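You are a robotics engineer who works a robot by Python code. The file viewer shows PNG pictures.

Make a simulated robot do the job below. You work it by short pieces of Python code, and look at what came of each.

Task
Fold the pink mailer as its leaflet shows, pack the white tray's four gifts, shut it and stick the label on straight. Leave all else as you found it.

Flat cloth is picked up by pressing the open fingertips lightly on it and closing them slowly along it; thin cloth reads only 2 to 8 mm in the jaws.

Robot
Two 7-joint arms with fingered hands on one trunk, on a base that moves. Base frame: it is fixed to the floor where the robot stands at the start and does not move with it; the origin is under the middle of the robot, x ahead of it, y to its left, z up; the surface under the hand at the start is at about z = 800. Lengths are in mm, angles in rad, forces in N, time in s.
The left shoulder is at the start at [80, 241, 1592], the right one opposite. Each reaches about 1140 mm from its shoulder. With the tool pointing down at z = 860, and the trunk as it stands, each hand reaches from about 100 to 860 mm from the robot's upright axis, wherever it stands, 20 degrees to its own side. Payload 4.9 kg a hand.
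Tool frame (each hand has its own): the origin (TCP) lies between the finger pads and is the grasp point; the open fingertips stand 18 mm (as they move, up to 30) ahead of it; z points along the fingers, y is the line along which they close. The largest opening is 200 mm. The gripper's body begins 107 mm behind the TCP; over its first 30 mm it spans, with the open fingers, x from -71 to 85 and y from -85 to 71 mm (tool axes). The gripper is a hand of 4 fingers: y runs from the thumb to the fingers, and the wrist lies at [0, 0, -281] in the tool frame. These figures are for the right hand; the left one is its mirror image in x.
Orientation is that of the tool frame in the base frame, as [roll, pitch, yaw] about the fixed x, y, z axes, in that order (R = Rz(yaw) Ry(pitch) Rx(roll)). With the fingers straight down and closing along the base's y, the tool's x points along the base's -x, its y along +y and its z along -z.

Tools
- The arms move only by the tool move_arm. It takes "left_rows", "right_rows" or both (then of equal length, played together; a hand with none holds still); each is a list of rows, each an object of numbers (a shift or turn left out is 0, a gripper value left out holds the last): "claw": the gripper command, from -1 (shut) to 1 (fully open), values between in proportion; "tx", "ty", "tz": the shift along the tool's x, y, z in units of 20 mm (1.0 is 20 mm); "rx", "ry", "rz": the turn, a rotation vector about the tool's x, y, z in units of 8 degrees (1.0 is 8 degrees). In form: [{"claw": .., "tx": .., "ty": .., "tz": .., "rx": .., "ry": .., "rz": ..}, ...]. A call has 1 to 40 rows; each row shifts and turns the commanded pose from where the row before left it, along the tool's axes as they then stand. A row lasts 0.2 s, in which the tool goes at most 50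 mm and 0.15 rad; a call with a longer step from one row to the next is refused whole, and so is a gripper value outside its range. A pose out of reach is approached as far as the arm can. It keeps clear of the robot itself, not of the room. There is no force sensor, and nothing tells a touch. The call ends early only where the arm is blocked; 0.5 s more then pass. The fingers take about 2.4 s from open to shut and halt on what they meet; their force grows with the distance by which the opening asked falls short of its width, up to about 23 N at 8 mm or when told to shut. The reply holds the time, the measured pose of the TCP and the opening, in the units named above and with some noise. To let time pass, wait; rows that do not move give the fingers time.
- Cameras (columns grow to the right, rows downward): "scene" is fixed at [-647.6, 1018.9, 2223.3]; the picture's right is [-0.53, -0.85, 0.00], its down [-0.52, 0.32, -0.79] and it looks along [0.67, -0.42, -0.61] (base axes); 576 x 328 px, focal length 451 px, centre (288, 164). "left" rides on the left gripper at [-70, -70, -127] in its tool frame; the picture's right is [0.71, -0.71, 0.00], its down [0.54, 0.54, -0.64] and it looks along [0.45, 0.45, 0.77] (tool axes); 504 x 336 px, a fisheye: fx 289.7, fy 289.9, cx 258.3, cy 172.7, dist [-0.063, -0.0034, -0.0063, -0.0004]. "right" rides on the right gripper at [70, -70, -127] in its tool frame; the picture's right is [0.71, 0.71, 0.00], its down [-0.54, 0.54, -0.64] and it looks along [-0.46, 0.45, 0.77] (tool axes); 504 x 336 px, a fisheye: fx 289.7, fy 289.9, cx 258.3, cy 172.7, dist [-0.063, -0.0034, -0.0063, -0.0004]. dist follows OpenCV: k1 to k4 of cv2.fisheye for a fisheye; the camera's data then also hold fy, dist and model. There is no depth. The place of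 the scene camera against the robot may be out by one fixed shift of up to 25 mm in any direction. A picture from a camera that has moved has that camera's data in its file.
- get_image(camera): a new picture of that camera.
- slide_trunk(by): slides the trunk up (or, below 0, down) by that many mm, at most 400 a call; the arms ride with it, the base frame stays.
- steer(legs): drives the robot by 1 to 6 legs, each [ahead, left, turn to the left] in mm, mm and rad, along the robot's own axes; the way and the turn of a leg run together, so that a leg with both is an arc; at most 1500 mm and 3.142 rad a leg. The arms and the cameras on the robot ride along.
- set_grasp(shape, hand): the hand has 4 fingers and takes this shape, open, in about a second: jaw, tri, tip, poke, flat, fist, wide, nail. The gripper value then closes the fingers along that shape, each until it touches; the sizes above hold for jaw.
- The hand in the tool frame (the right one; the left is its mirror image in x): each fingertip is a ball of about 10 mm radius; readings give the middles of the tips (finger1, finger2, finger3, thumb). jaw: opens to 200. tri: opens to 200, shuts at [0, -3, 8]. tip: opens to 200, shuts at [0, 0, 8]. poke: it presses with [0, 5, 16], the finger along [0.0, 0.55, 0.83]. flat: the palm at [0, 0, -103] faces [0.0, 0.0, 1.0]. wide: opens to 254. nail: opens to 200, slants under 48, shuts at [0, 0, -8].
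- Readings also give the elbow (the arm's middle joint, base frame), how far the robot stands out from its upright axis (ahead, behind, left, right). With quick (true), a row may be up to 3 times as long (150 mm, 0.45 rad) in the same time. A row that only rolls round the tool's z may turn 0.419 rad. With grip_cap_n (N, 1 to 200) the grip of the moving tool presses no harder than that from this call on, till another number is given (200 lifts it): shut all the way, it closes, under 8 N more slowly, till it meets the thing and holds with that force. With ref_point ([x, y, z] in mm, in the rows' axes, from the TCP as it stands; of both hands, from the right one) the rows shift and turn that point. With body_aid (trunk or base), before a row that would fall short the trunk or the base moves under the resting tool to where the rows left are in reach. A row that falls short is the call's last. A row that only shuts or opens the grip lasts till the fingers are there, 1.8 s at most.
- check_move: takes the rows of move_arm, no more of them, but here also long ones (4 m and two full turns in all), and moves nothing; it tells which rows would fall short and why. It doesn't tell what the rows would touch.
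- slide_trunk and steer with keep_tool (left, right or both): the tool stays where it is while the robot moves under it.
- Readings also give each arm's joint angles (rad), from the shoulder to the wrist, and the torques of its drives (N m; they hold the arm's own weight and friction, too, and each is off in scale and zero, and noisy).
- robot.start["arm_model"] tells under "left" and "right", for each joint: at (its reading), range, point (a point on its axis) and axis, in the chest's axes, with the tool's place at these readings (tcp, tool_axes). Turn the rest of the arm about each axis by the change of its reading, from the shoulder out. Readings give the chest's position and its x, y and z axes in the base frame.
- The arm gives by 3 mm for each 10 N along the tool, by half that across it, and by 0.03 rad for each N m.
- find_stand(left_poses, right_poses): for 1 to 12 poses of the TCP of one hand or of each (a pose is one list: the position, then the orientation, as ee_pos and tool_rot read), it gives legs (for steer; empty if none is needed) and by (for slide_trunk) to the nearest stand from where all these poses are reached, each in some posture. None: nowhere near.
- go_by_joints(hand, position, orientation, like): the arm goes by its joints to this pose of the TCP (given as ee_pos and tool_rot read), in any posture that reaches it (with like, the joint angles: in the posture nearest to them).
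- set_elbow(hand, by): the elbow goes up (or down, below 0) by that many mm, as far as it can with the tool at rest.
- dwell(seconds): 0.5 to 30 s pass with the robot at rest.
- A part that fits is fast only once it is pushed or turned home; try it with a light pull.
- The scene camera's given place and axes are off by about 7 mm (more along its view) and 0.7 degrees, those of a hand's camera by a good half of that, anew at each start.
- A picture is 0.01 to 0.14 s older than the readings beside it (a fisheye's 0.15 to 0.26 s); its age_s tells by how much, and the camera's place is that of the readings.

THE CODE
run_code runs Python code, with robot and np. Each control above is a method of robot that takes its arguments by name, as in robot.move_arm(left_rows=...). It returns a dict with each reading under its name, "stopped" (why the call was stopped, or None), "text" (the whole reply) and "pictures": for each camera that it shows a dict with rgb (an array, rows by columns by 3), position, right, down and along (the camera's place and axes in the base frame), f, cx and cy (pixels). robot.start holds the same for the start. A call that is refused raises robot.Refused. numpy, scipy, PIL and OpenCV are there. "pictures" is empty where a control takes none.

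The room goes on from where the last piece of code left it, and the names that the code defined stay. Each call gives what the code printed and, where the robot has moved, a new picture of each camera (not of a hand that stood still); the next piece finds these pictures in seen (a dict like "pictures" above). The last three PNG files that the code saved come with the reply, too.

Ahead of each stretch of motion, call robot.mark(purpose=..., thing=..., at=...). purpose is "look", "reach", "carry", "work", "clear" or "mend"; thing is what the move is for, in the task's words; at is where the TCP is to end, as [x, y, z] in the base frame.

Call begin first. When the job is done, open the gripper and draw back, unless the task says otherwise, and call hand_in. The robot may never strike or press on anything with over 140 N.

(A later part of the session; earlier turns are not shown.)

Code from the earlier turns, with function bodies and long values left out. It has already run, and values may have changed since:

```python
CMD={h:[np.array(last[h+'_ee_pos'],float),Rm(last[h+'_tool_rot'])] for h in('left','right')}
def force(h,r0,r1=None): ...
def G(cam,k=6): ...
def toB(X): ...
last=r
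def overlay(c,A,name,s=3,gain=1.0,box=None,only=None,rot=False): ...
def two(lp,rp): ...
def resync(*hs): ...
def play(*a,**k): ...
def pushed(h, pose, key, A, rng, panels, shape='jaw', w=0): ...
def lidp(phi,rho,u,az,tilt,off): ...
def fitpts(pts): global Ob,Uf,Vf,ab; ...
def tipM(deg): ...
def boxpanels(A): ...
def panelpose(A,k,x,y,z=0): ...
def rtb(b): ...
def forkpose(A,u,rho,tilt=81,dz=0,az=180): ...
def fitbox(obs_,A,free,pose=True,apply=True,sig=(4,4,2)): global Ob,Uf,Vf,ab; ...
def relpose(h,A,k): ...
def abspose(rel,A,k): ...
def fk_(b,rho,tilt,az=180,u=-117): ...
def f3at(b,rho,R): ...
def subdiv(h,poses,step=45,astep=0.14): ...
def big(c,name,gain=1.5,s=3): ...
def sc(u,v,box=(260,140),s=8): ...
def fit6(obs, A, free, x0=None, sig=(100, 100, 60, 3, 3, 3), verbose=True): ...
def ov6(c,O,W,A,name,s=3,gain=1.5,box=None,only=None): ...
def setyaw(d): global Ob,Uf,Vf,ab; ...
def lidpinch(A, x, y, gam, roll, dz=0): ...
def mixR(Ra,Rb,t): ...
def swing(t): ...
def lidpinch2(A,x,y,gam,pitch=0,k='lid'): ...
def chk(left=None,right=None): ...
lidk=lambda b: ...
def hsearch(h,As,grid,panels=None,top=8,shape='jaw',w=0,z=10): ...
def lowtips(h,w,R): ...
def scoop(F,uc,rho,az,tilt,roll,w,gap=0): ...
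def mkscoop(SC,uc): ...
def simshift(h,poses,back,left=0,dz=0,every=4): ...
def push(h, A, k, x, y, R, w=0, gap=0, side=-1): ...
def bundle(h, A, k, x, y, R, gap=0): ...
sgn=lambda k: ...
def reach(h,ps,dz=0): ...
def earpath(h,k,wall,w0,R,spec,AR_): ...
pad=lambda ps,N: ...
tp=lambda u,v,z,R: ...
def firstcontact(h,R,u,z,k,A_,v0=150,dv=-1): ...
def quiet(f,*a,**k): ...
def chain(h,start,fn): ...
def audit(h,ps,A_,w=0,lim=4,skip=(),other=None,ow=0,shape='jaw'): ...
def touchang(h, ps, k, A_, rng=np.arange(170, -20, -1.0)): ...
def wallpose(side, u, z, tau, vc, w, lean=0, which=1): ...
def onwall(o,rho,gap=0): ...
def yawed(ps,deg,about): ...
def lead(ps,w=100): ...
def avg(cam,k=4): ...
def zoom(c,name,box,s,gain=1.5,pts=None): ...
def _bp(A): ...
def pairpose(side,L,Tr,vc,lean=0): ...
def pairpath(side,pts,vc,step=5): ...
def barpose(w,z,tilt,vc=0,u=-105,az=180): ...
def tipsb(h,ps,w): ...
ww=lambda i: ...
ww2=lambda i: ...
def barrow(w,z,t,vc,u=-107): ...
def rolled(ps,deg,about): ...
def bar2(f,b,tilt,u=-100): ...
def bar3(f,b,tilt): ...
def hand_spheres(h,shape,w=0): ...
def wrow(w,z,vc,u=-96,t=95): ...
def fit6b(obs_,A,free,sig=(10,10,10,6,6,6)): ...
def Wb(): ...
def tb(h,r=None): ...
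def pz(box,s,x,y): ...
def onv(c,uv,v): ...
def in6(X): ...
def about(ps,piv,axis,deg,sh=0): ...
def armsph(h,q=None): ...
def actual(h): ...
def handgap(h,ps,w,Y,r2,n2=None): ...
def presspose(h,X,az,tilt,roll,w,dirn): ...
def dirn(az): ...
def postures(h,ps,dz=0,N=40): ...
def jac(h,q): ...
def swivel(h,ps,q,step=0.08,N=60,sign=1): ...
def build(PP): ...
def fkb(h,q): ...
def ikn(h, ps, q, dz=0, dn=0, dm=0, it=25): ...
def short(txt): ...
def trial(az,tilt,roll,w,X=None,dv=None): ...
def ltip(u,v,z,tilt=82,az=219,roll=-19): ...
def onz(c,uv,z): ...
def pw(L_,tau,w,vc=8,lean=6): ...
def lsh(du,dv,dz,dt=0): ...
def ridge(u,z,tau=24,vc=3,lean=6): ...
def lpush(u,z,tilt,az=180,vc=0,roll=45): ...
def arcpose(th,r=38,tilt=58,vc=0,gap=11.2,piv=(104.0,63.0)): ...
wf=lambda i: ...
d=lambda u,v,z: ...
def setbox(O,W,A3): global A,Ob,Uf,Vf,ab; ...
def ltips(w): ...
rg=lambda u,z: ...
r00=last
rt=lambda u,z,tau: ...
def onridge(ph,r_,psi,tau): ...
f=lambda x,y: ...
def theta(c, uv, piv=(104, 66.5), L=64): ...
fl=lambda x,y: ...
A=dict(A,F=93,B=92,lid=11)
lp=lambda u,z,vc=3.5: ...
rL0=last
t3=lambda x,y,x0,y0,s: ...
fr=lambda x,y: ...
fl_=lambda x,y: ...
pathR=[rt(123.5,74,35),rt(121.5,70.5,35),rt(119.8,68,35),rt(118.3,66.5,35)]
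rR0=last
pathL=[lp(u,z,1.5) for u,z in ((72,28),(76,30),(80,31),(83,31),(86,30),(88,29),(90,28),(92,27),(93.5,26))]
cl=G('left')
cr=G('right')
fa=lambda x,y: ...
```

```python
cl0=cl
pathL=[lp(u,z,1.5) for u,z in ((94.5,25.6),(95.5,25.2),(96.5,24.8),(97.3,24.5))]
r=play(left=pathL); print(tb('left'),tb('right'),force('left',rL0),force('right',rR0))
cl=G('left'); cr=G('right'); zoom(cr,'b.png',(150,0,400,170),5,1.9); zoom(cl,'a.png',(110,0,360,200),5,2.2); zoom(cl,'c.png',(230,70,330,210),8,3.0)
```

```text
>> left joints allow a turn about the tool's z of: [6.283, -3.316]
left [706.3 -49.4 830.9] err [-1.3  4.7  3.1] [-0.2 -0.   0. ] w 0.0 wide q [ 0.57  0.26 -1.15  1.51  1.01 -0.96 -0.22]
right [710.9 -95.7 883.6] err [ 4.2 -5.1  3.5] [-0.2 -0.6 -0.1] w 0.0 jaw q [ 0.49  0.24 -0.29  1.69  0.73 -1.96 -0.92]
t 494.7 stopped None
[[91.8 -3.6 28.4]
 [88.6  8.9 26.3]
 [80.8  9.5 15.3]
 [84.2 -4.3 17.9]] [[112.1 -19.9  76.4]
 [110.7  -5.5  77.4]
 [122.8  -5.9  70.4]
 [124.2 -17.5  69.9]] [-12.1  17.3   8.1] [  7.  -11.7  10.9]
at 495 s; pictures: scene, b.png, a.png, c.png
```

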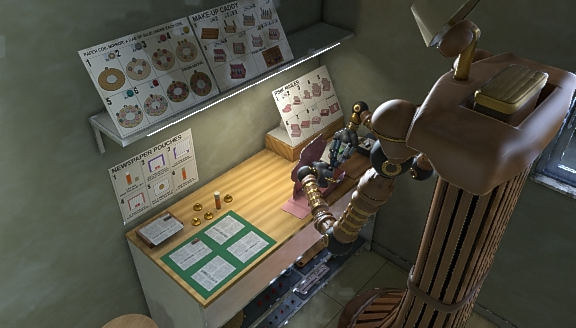

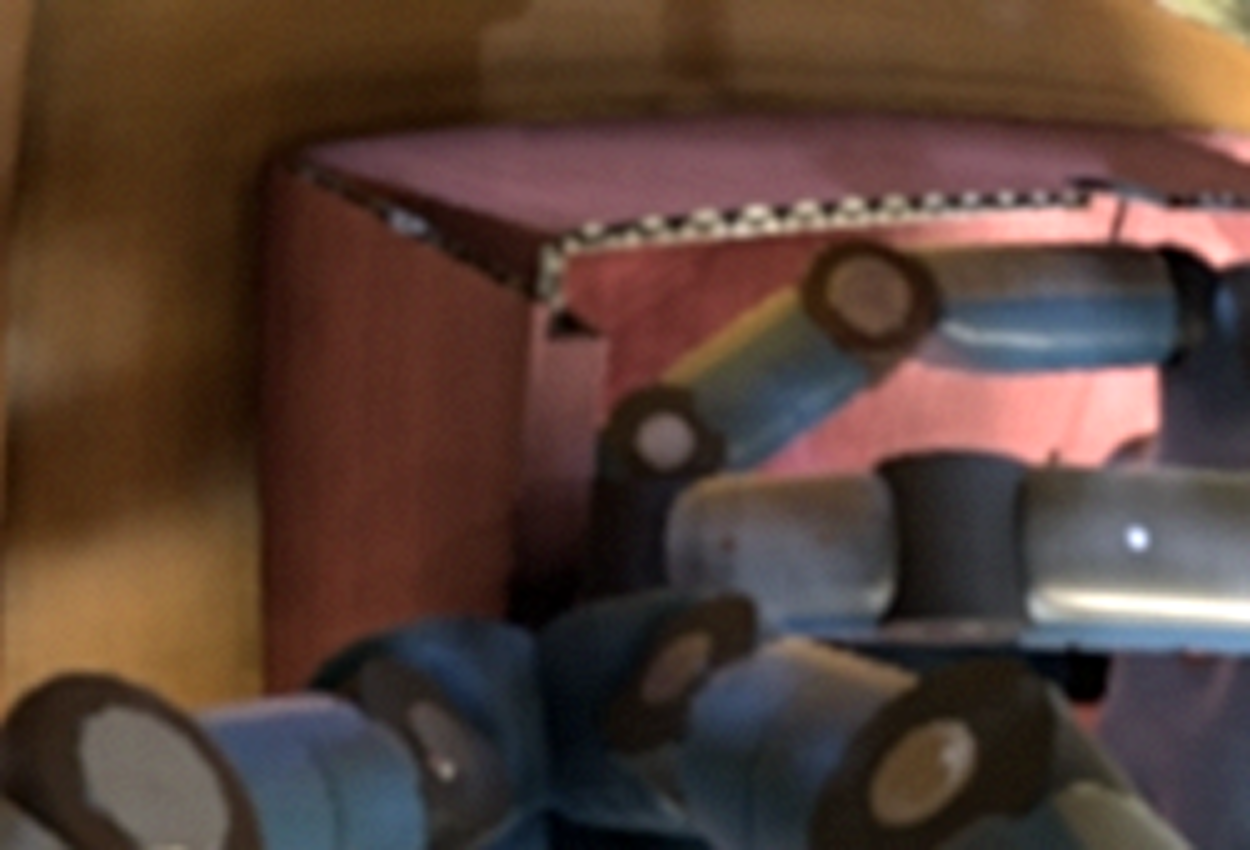

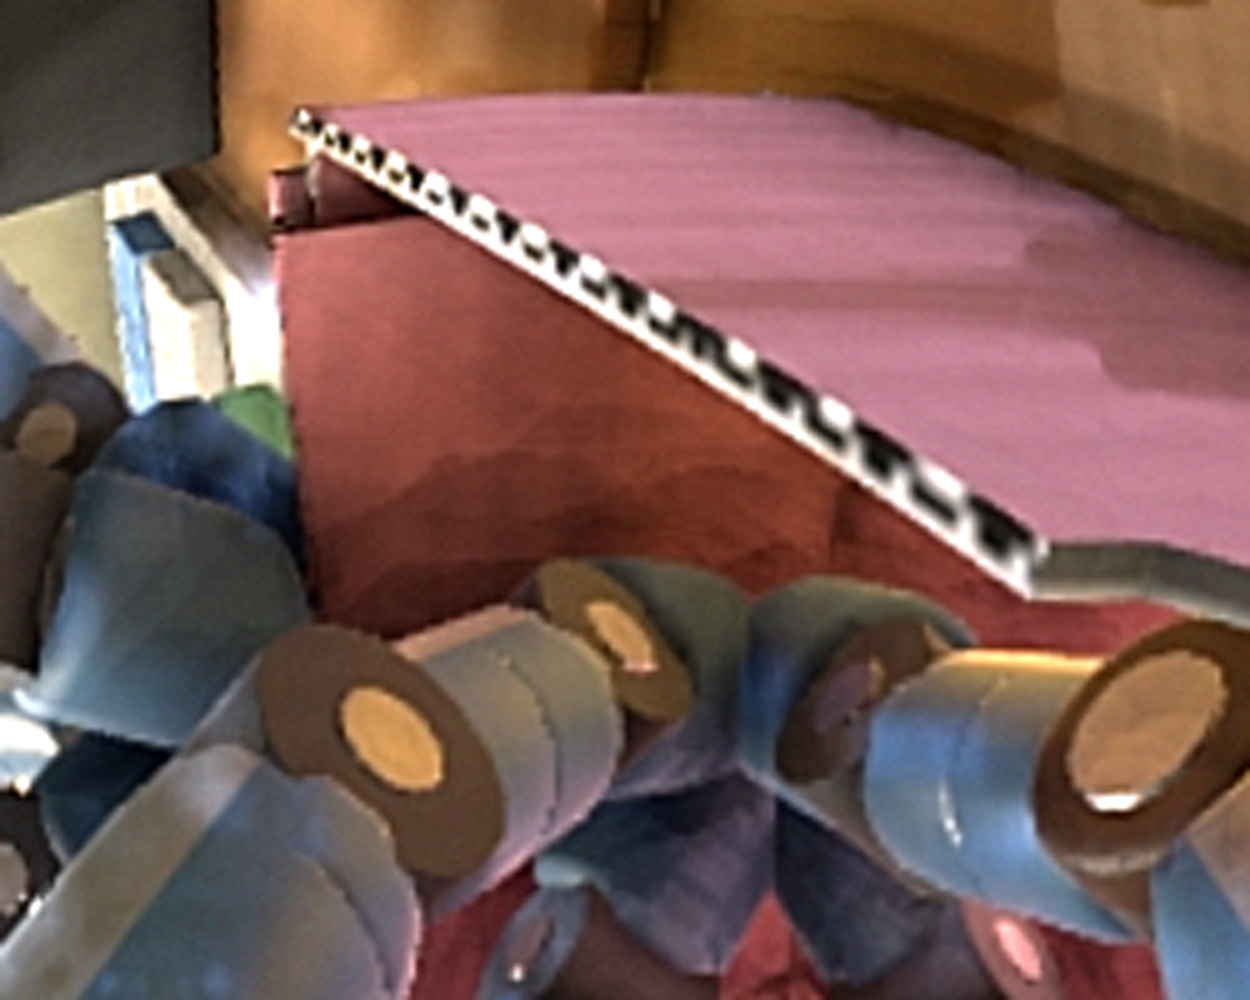

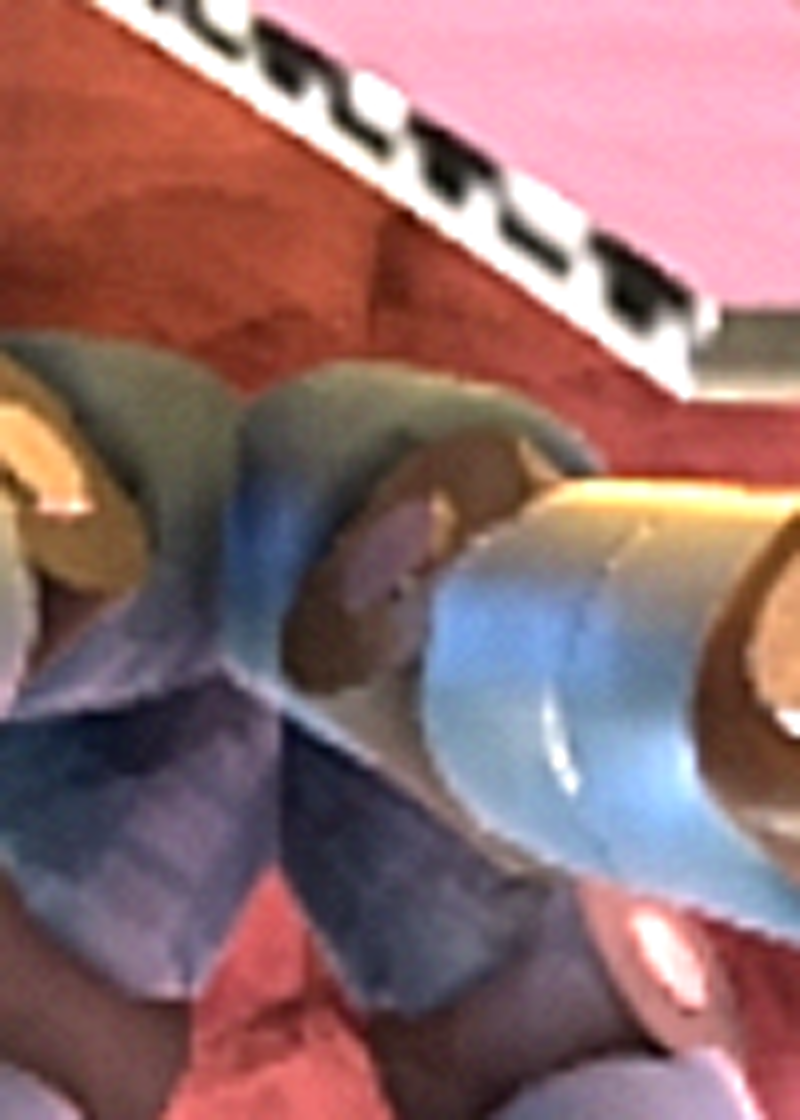

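```python
zoom(cl,'a.png',(155,10,235,70),16,2.6)
obs_=[(cr,('base',109.5,-67.5),fr(283,158)),(cr,('F',-106,63.5),fr(553,247)),(cr,('oR',68,62.5),fr(530,295)),(cr,('F',-15,63.5),fr(1090,200)),(cr,('base',-102.4,-21.5),fr(1114,243)),(cr,('base',-102.4,21.5),fr(1054,452)),
(cl,('F',-15,63.5),t3(1036,575,110,0,5)),(cl,('F',-106,63.5),t3(297,120,110,0,5))]
O,W,A3=fit6b(obs_,A,['F','oR'],sig=(10,6,1,.5,.5,2))
ov6(cl,O,W,dict(A3,sR=90,iR=90),'b.png',s=5,gain=2.2,box=(110,0,360,200),only=['F','base','iR'])
```

```text
d [ 1.4  0.7 -1.9  0.5  0.1 -0.4] {'F': 85.3, 'oR': 88.8} rms 2.96 [-1.2, -0.9, 2.4, -0.2, -0.1, -0.5, -0.5, -0.8, -2.3, 8.0, 2.9, -6.6, -2.2, -1.3, 0.0, 1.7]
at 495 s; pictures: a.png, b.png
```

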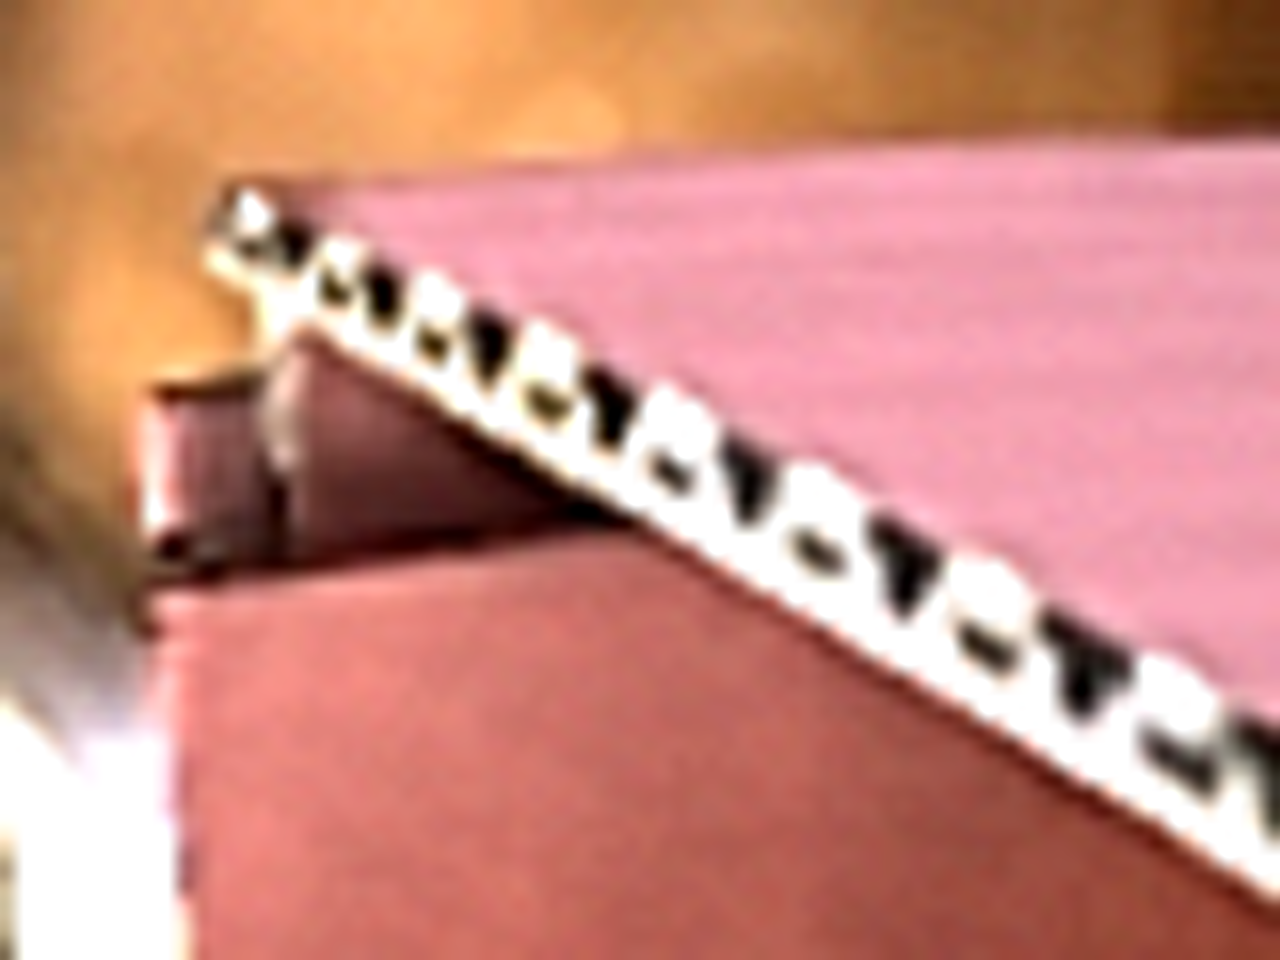

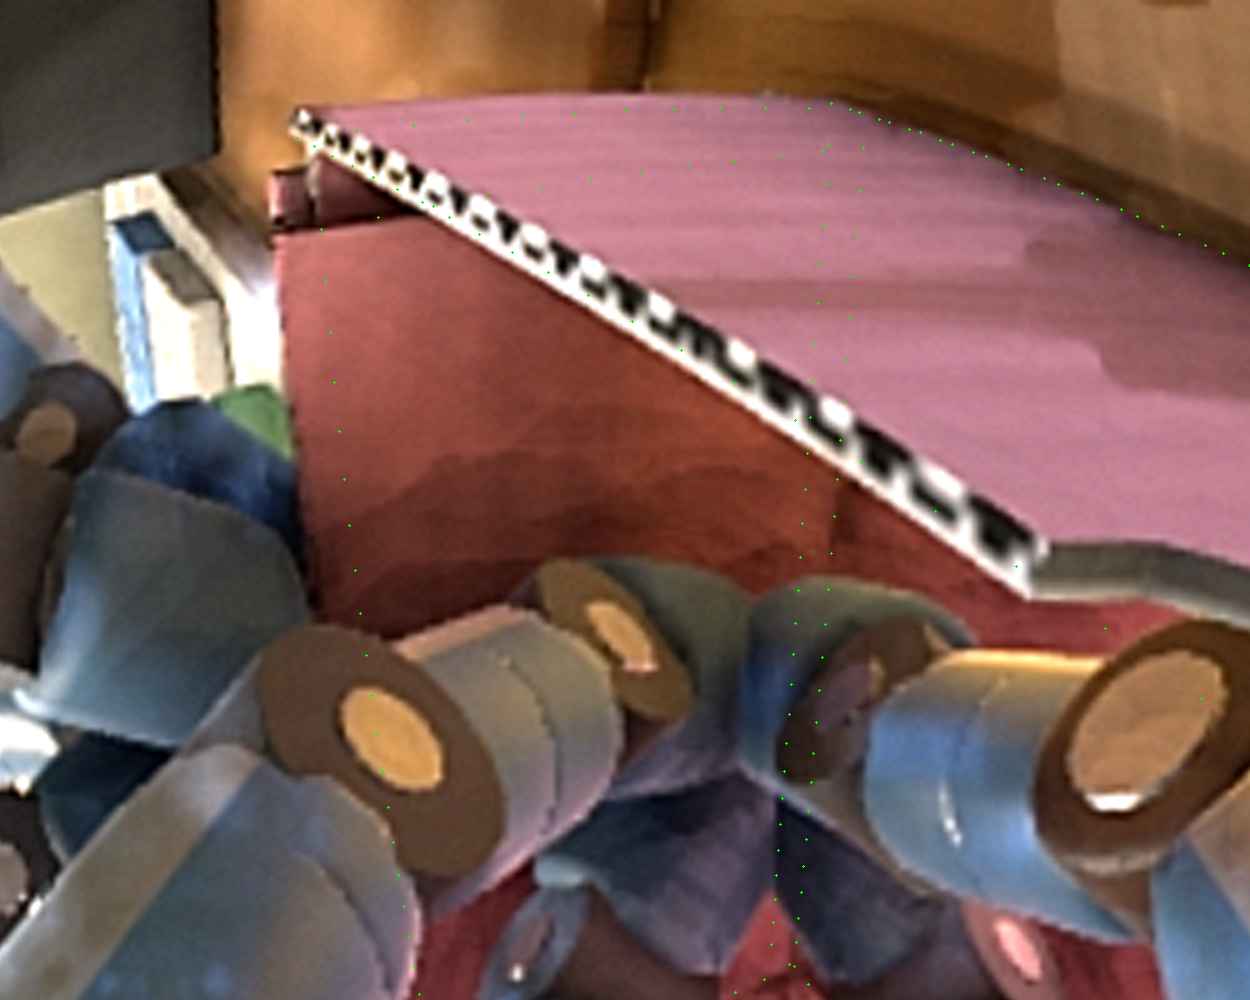

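```python
cl1=cl
pathL=[lp(u,z,1.5) for u,z in ((97.3,25.2),(97.4,25.9),(97.5,26.6),(97.6,27.2))]
r=play(left=pathL); print(tb('left'),tb('right'),force('left',rL0),force('right',rR0))
cl=G('left'); cr=G('right'); zoom(cl,'a.png',(110,0,360,200),5,2.2); zoom(cl,'c.png',(230,70,330,210),8,3.0)
```

```text
>> left joints allow a turn about the tool's z of: [6.283, -3.316]
left [706.4 -49.6 831.3] err [-1.4  4.7  0.8] [0.  0.1 0.1] w 0.0 wide q [ 0.57  0.26 -1.15  1.52  1.01 -0.96 -0.21]
right [710.9 -95.8 883.6] err [ 4.2 -5.2  3.5] [-0.2 -0.6 -0.1] w 0.0 jaw q [ 0.49  0.24 -0.29  1.69  0.73 -1.96 -0.92]
t 495.6 stopped None
[[90.9 -4.5 28.1]
 [88.8  9.  26.6]
 [81.   9.5 15.7]
 [84.4 -4.3 18.3]] [[112.2 -19.9  76.4]
 [110.8  -5.6  77.4]
 [122.8  -5.9  70.4]
 [124.3 -17.5  69.9]] [-13.6  19.8   2.1] [  6.4 -11.7  11. ]
at 496 s; pictures: scene, a.png, c.png
```

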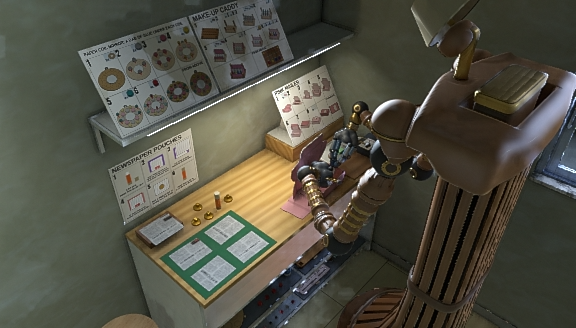

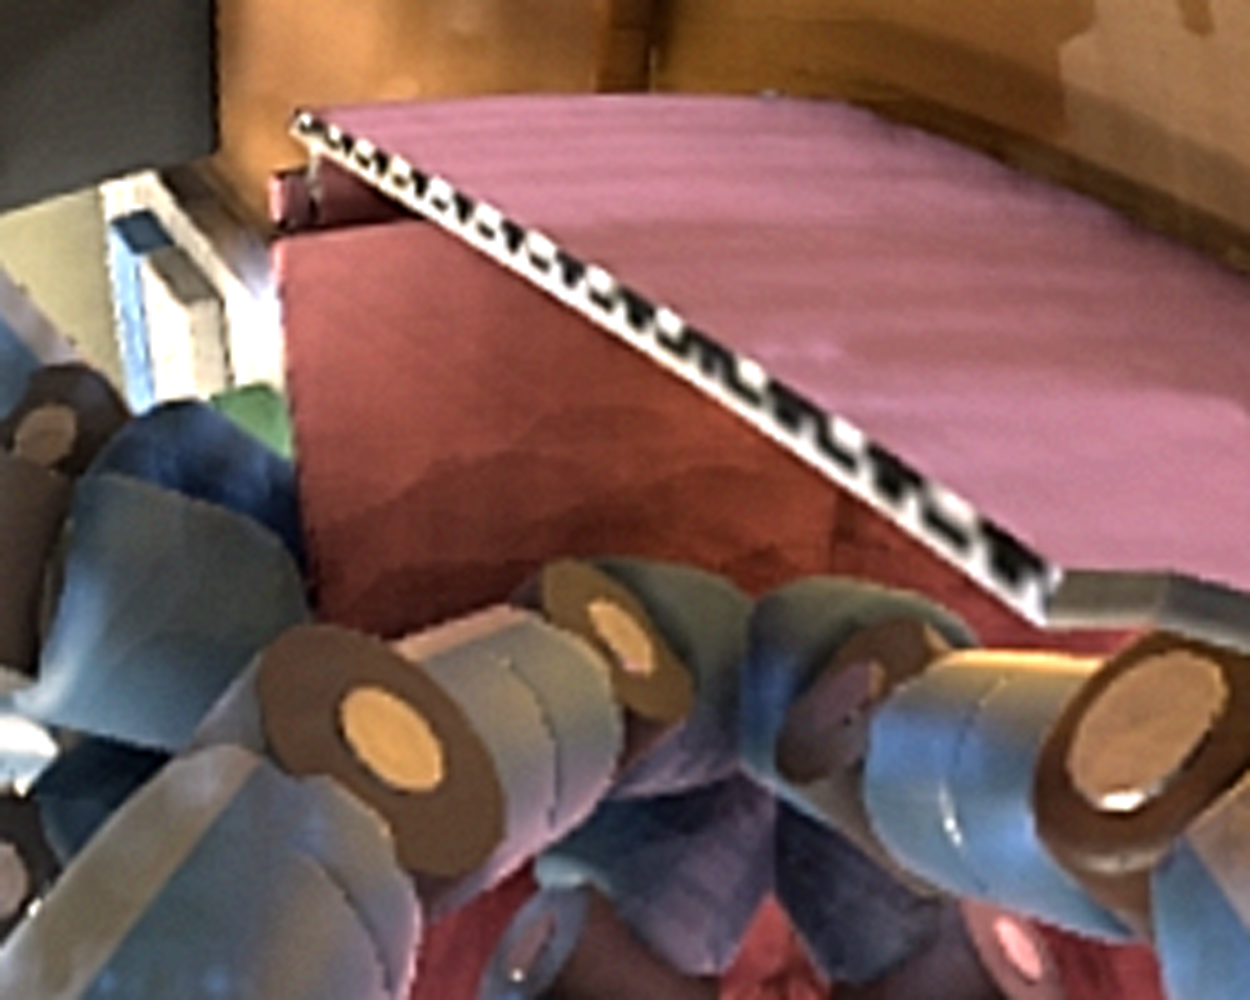

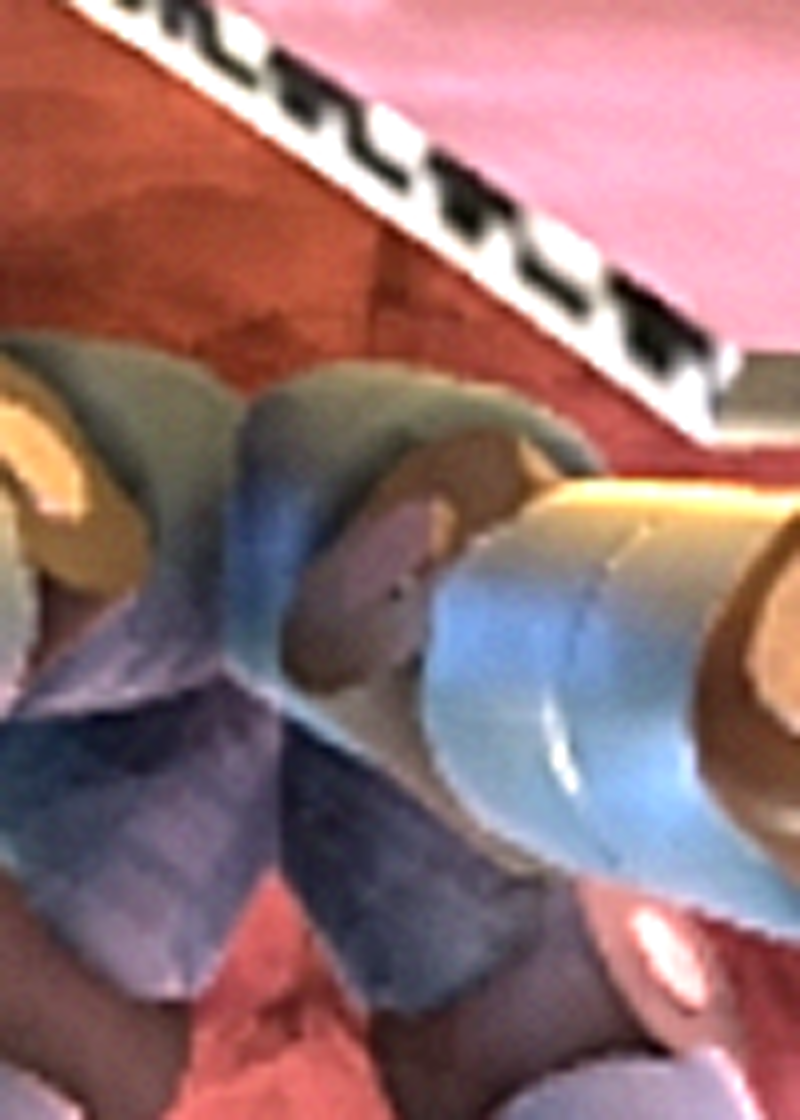

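```python
cl2=cl
pathR=[rt(118.3,66,30),rt(118.2,65,25),rt(118,64,20),rt(118,62,15),rt(118,59,11),rt(118,56,8),rt(118,53.5,6),rt(118,52,6)]
pathL=[lp(u,z,1.5) for u,z in ((96.8,27),(96.2,26.7),(95.6,26.4),(95,26),(94.7,25.6),(94.5,25.2),(94.5,24.8),(94.5,24.5))]
print(short(chk(left=pathL,right=pathR)))
robot.mark(purpose='work',thing='pink mailer: press the right wall top down',at=[float(x) for x in pathR[-1][0]])
r=play(left=pathL,right=pathR); print(tb('left'),tb('right'),force('left',rL0),force('right',r00))
cl=G('left'); cr=G('right'); zoom(cr,'b.png',(150,0,400,170),5,1.9); zoom(cl,'a.png',(110,0,360,200),5,2.2); zoom(cl,'c.png',(230,70,330,210),8,3.0)
```

```text
every row is in reach
  >> left joints allow a turn about the tool's z of: [6.283, -3.316]
  >> right joints allow a turn about the tool's z of: [3.84, -2.269]
left [706.8 -50.4 829. ] err [0.3 1.1 1.2] [ 0.  -0.1  0.2] w 0.0 wide q [ 0.56  0.26 -1.14  1.5   1.01 -0.95 -0.22]
right [707.3 -88.4 885.9] err [ 2.6 -2.7 22.3] [ 0.2 -0.9 -0. ] w 0.0 jaw q [ 0.39  0.19 -0.45  1.89  0.22 -1.95 -0.82]
t 497.4 stopped None
[[92.8 -3.5 26. ]
 [89.7  9.  24.4]
 [81.9  9.6 13.4]
 [84.  -4.4 16.6]] [[107.8 -18.9  76.3]
 [106.1  -5.1  74.2]
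 [119.1  -5.8  73.8]
 [120.9 -17.9  73.7]] [-5.1 11.9  5. ] [-1.9 -8.1 50.9]
at 497 s; pictures: scene, right, b.png, a.png, c.png
```

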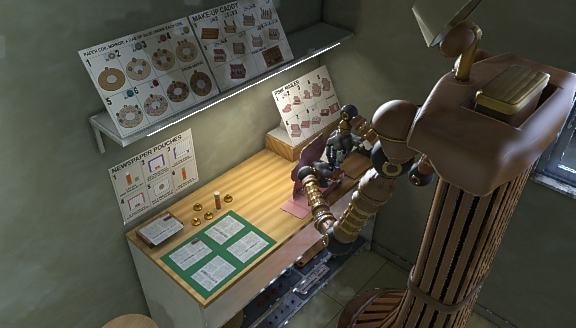

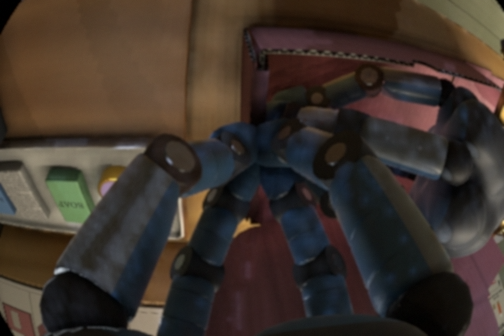

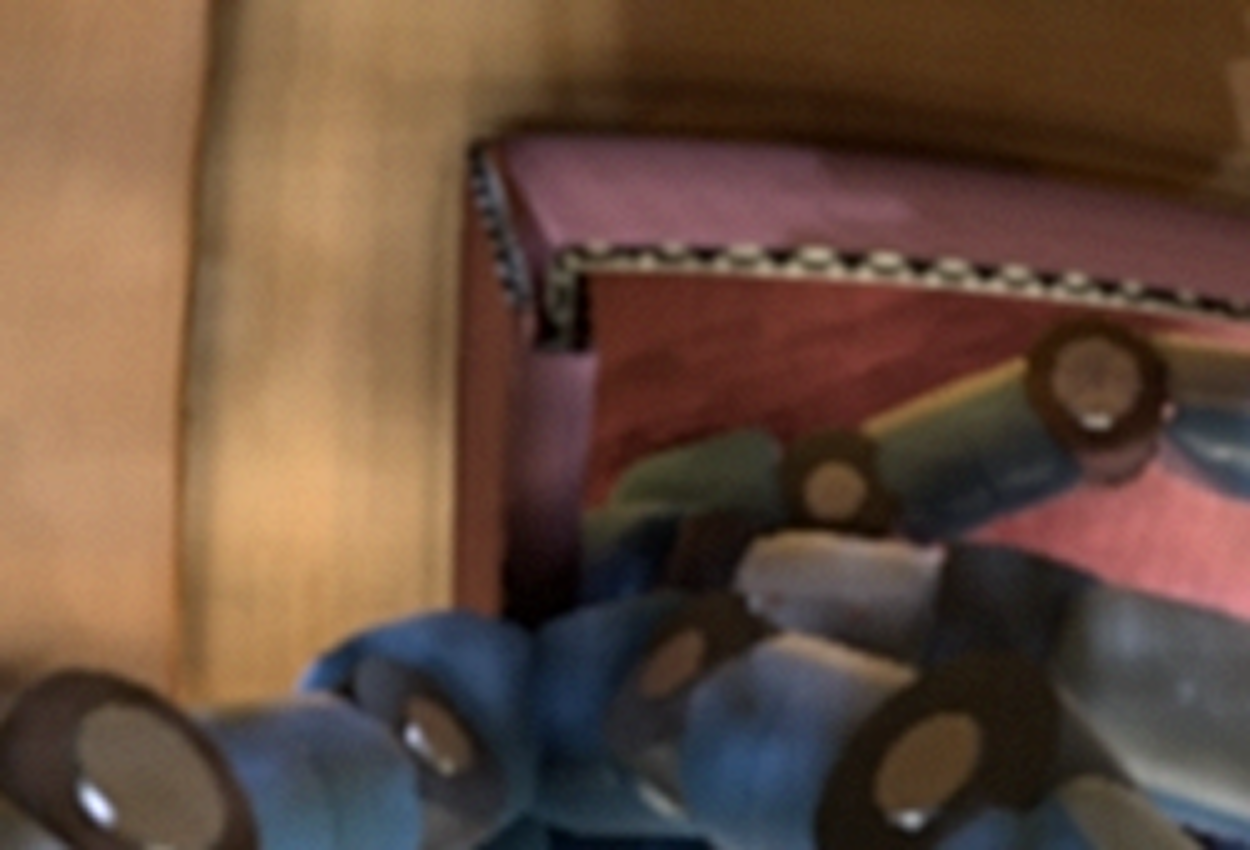

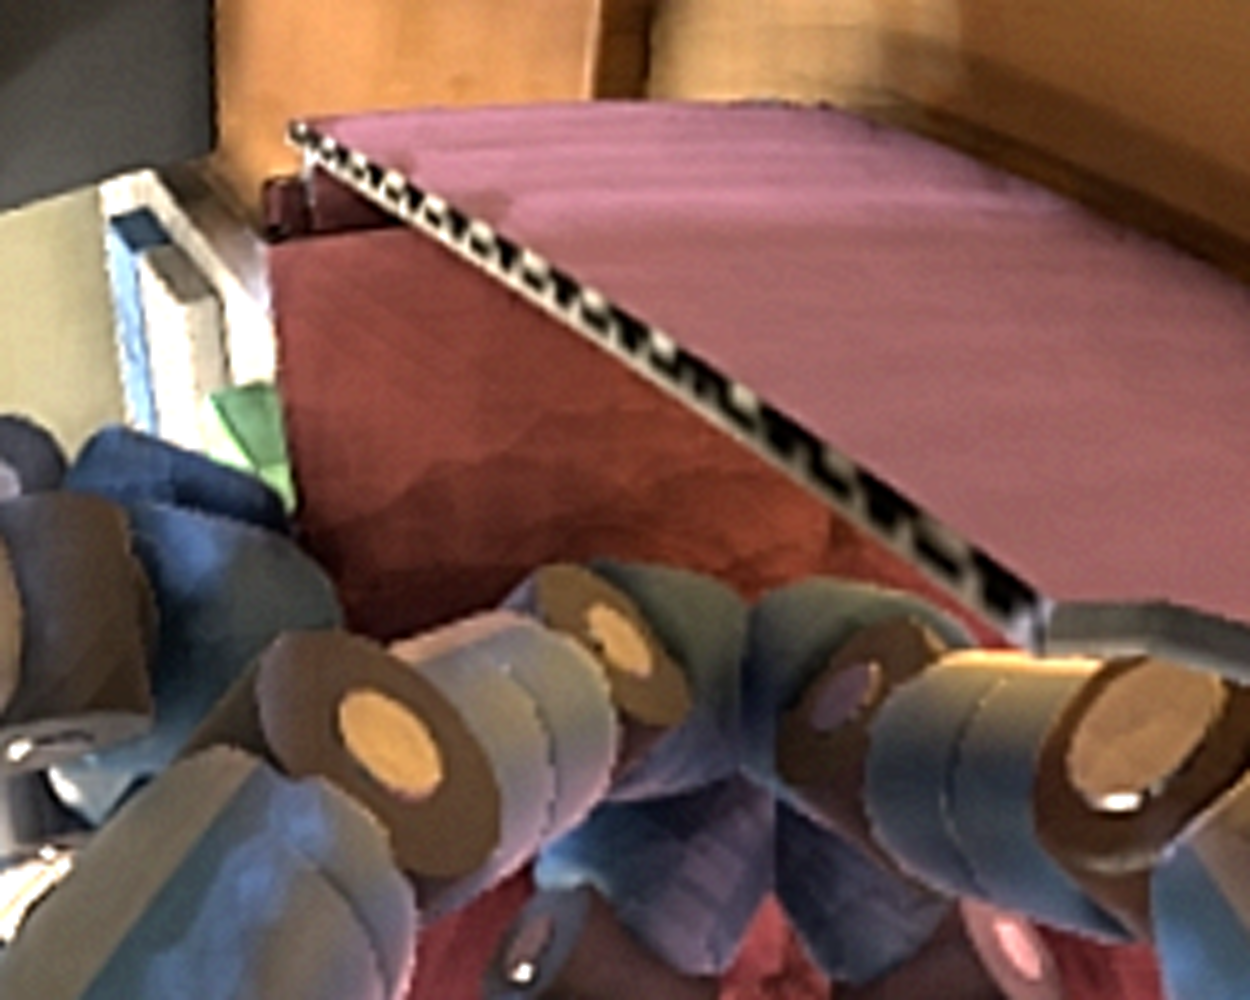

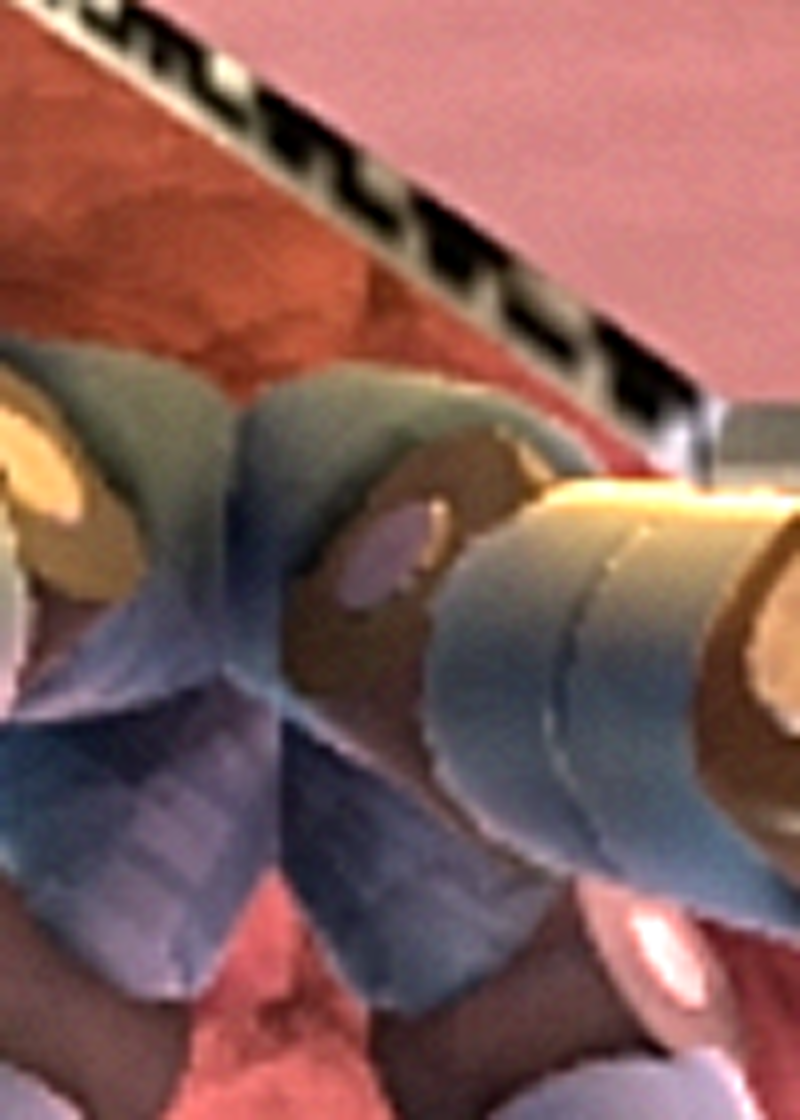

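```python
cr=G('right',12); cl=G('left',12)
zoom(cr,'a.png',(230,15,300,85),14,2.6)
obs_=[(cr,('base',109.5,-67.5),fr(482,146)),(cr,('F',-106,63.5),fr(565,256)),(cr,('oR',68,62.5),fr(525,305))]
O,W,A3=fit6b(obs_,dict(A,F=85,oR=89),['F','oR'],sig=(10,6,1,.5,.5,.5))
ov6(cr,O,W,dict(A3,B=80,sR=76,iR=104),'b.png',s=3,gain=2.4,only=['F','base','oR','sR','B','dR','lid'])
ov6(cl,O,W,dict(A3,B=80,sR=76,iR=104),'c.png',s=3,gain=2.4,only=['F','base','oR','iR','B','dR','lid'])
```

```text
d [ 3.6  0.3 -0.1  0.2  0.   0. ] {'F': 83.6, 'oR': 89.8} rms 0.47 [0.0, -0.8, -0.0, 0.0, 0.0, 0.8]
at 497 s; pictures: a.png, b.png, c.png
```

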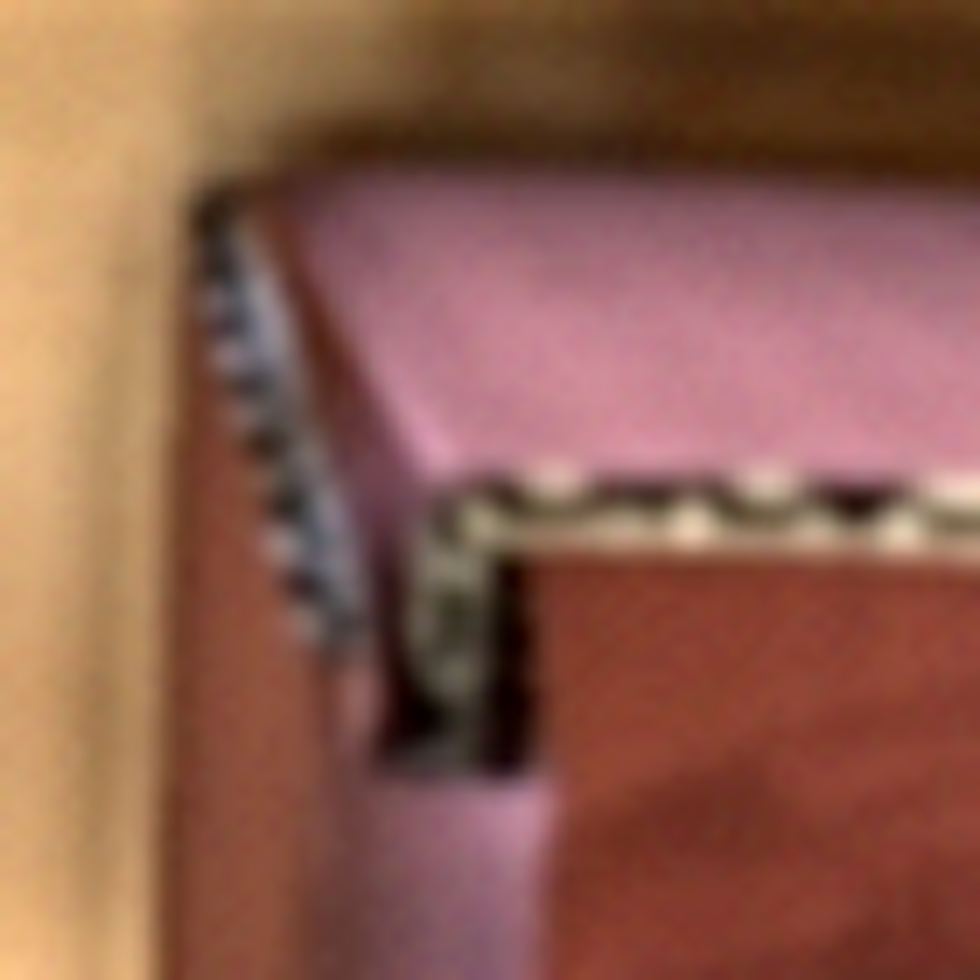

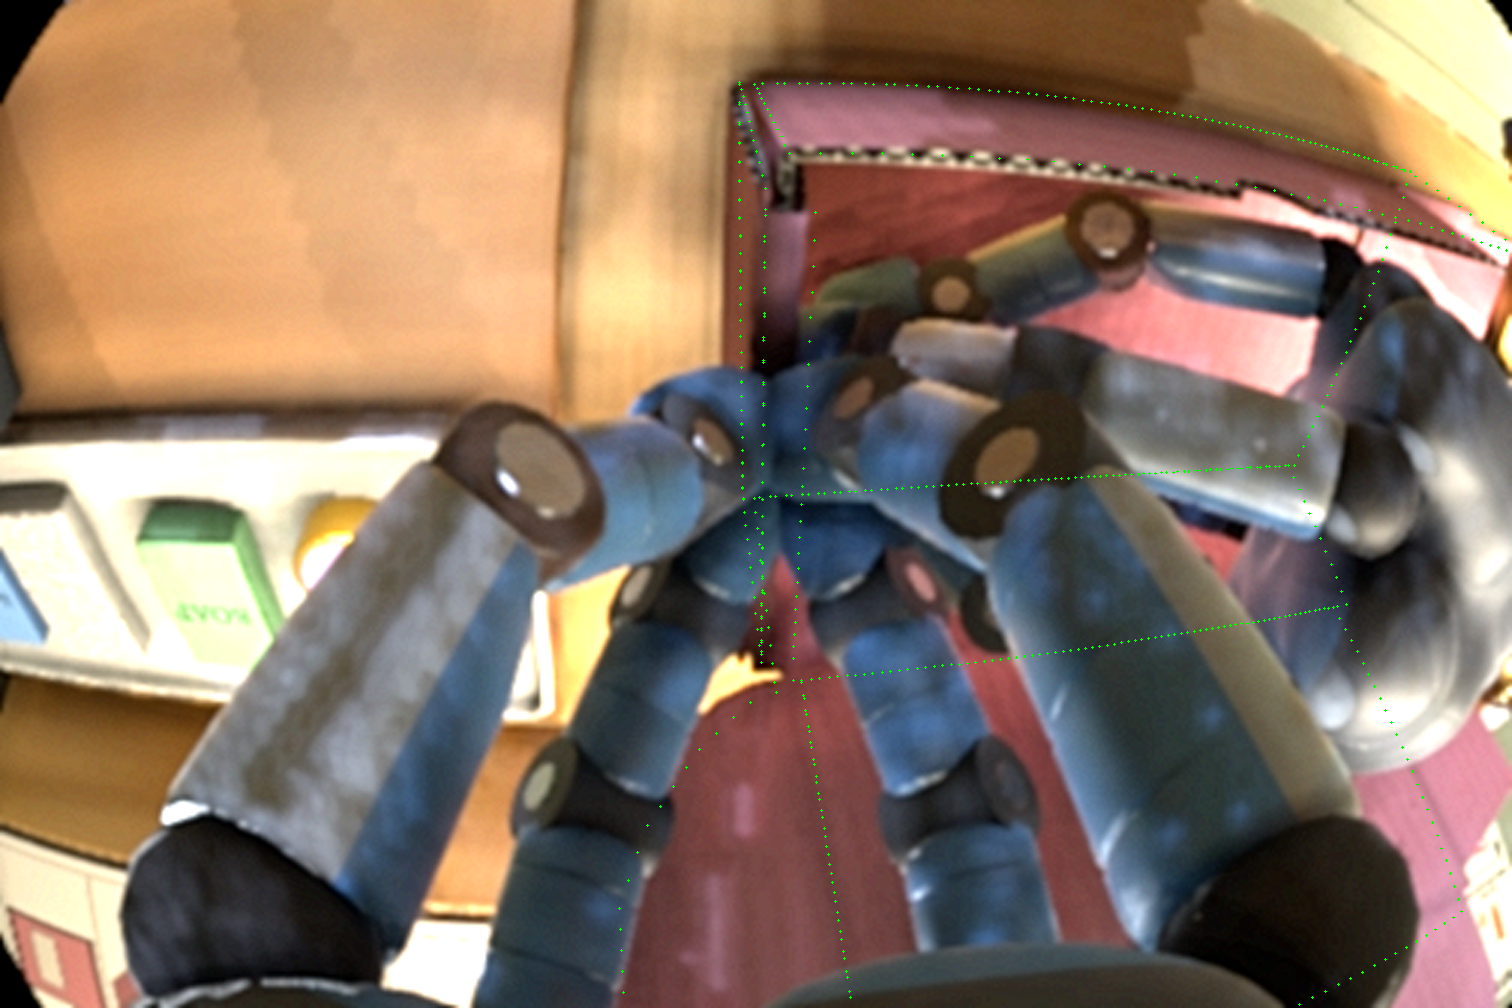

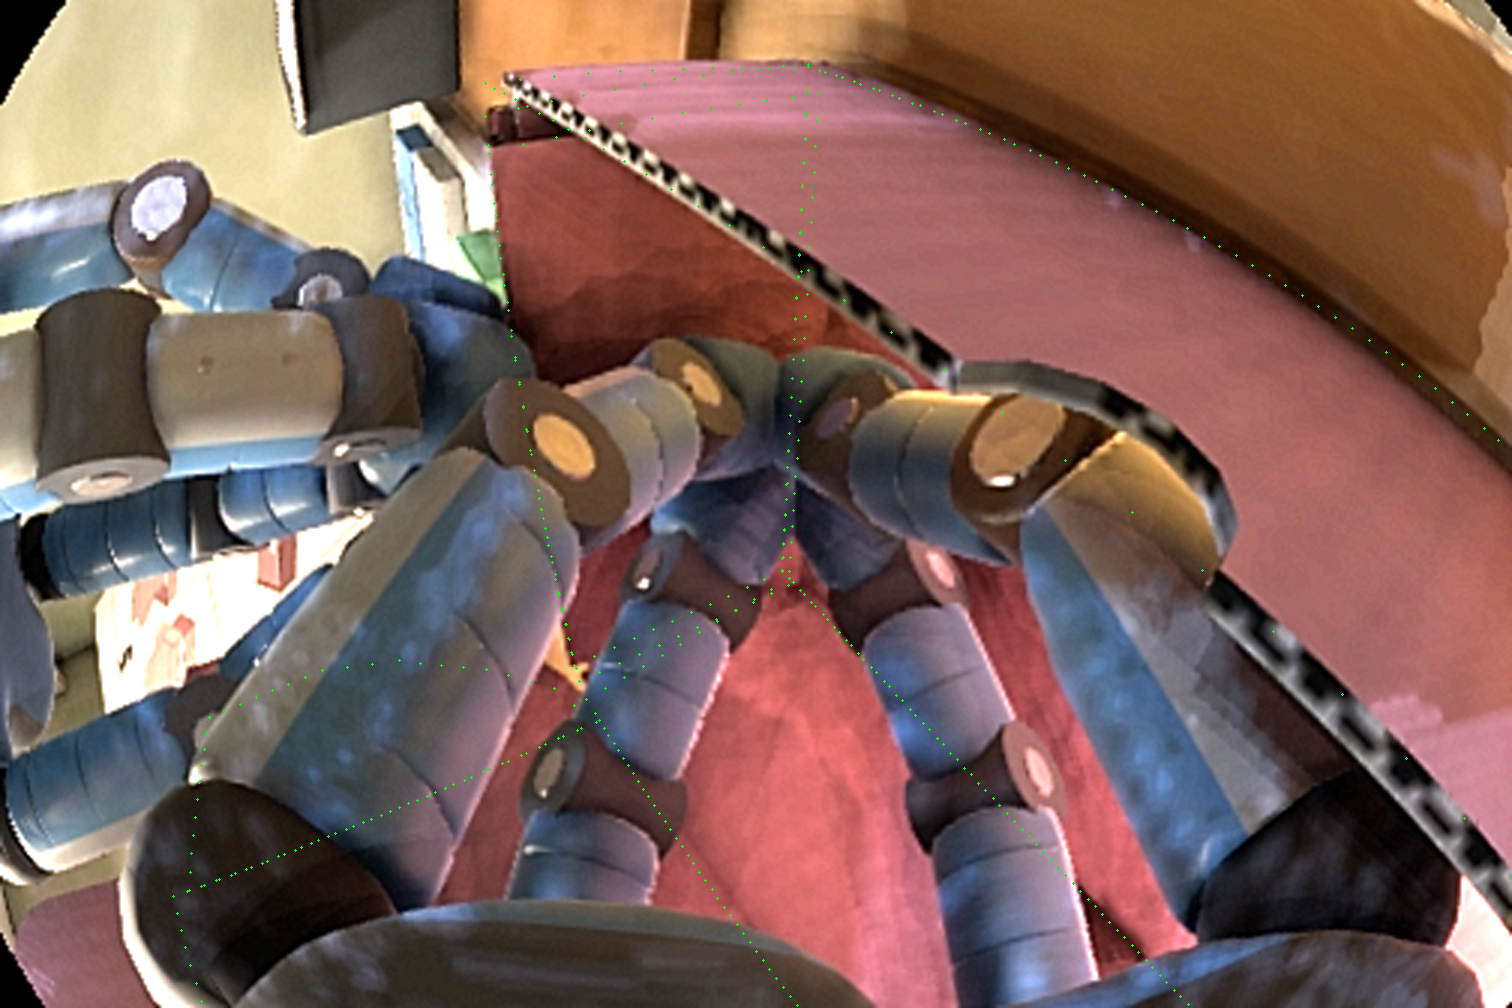

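```python
pathR=[rt(118,58,8),rt(118.5,64,12),rt(118.5,69,15),rt(115.5,71,16),rt(112.5,72,16),rt(109.5,73,16),rt(107,73,16)]
pathL=[lp(u,z,1.5) for u,z in ((94,24.8),(93.5,25),(93,25.3),(93,25.5),(92.6,25.5),(92.4,25.5),(92.4,25.5))]
Yl=actual('left'); print(handgap('right',rt(107,73,14),0,*Yl))
print(short(chk(left=pathL,right=pathR)))
```

```text
(3, 'f1tip', 'f1m')
every row is in reach
at 497 s; pictures: scene
```

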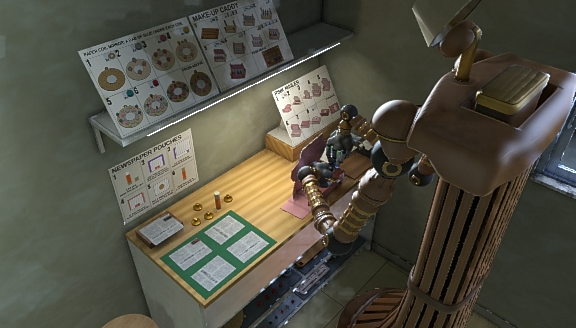

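```python
r=play(left=pathL,right=pathR); print(tb('left'),tb('right'),force('left',rL0),force('right',r00))
cl=G('left'); cr=G('right'); zoom(cr,'b.png',(150,0,400,170),5,1.9); zoom(cl,'a.png',(110,0,360,200),5,2.2)
```

```text
>> left joints allow a turn about the tool's z of: [6.283, -3.316]
  >> right joints allow a turn about the tool's z of: [3.84, -2.269]
left [706.  -48.9 829.4] err [0.4 0.7 0.6] [-0.1  0.2  0.1] w 0.0 wide q [ 0.57  0.26 -1.15  1.52  1.01 -0.97 -0.22]
right [702.8 -79.2 889.9] err [ 2.  -2.   4.3] [-0.4 -0.5 -0. ] w 0.0 jaw q [ 0.41  0.2  -0.4   1.87  0.39 -1.97 -0.82]
t 499.2 stopped None
[[92.2 -4.7 26.5]
 [88.   8.9 24.7]
 [80.2  9.4 13.8]
 [84.1 -4.4 16.3]] [[ 97.6 -19.5  80.5]
 [ 94.2  -7.8  80.3]
 [107.9  -6.5  76.6]
 [109.  -19.7  75.7]] [-6.1  8.8  3.5] [ 3.2 -7.6 12.5]
at 499 s; pictures: scene, right, b.png, a.png
```

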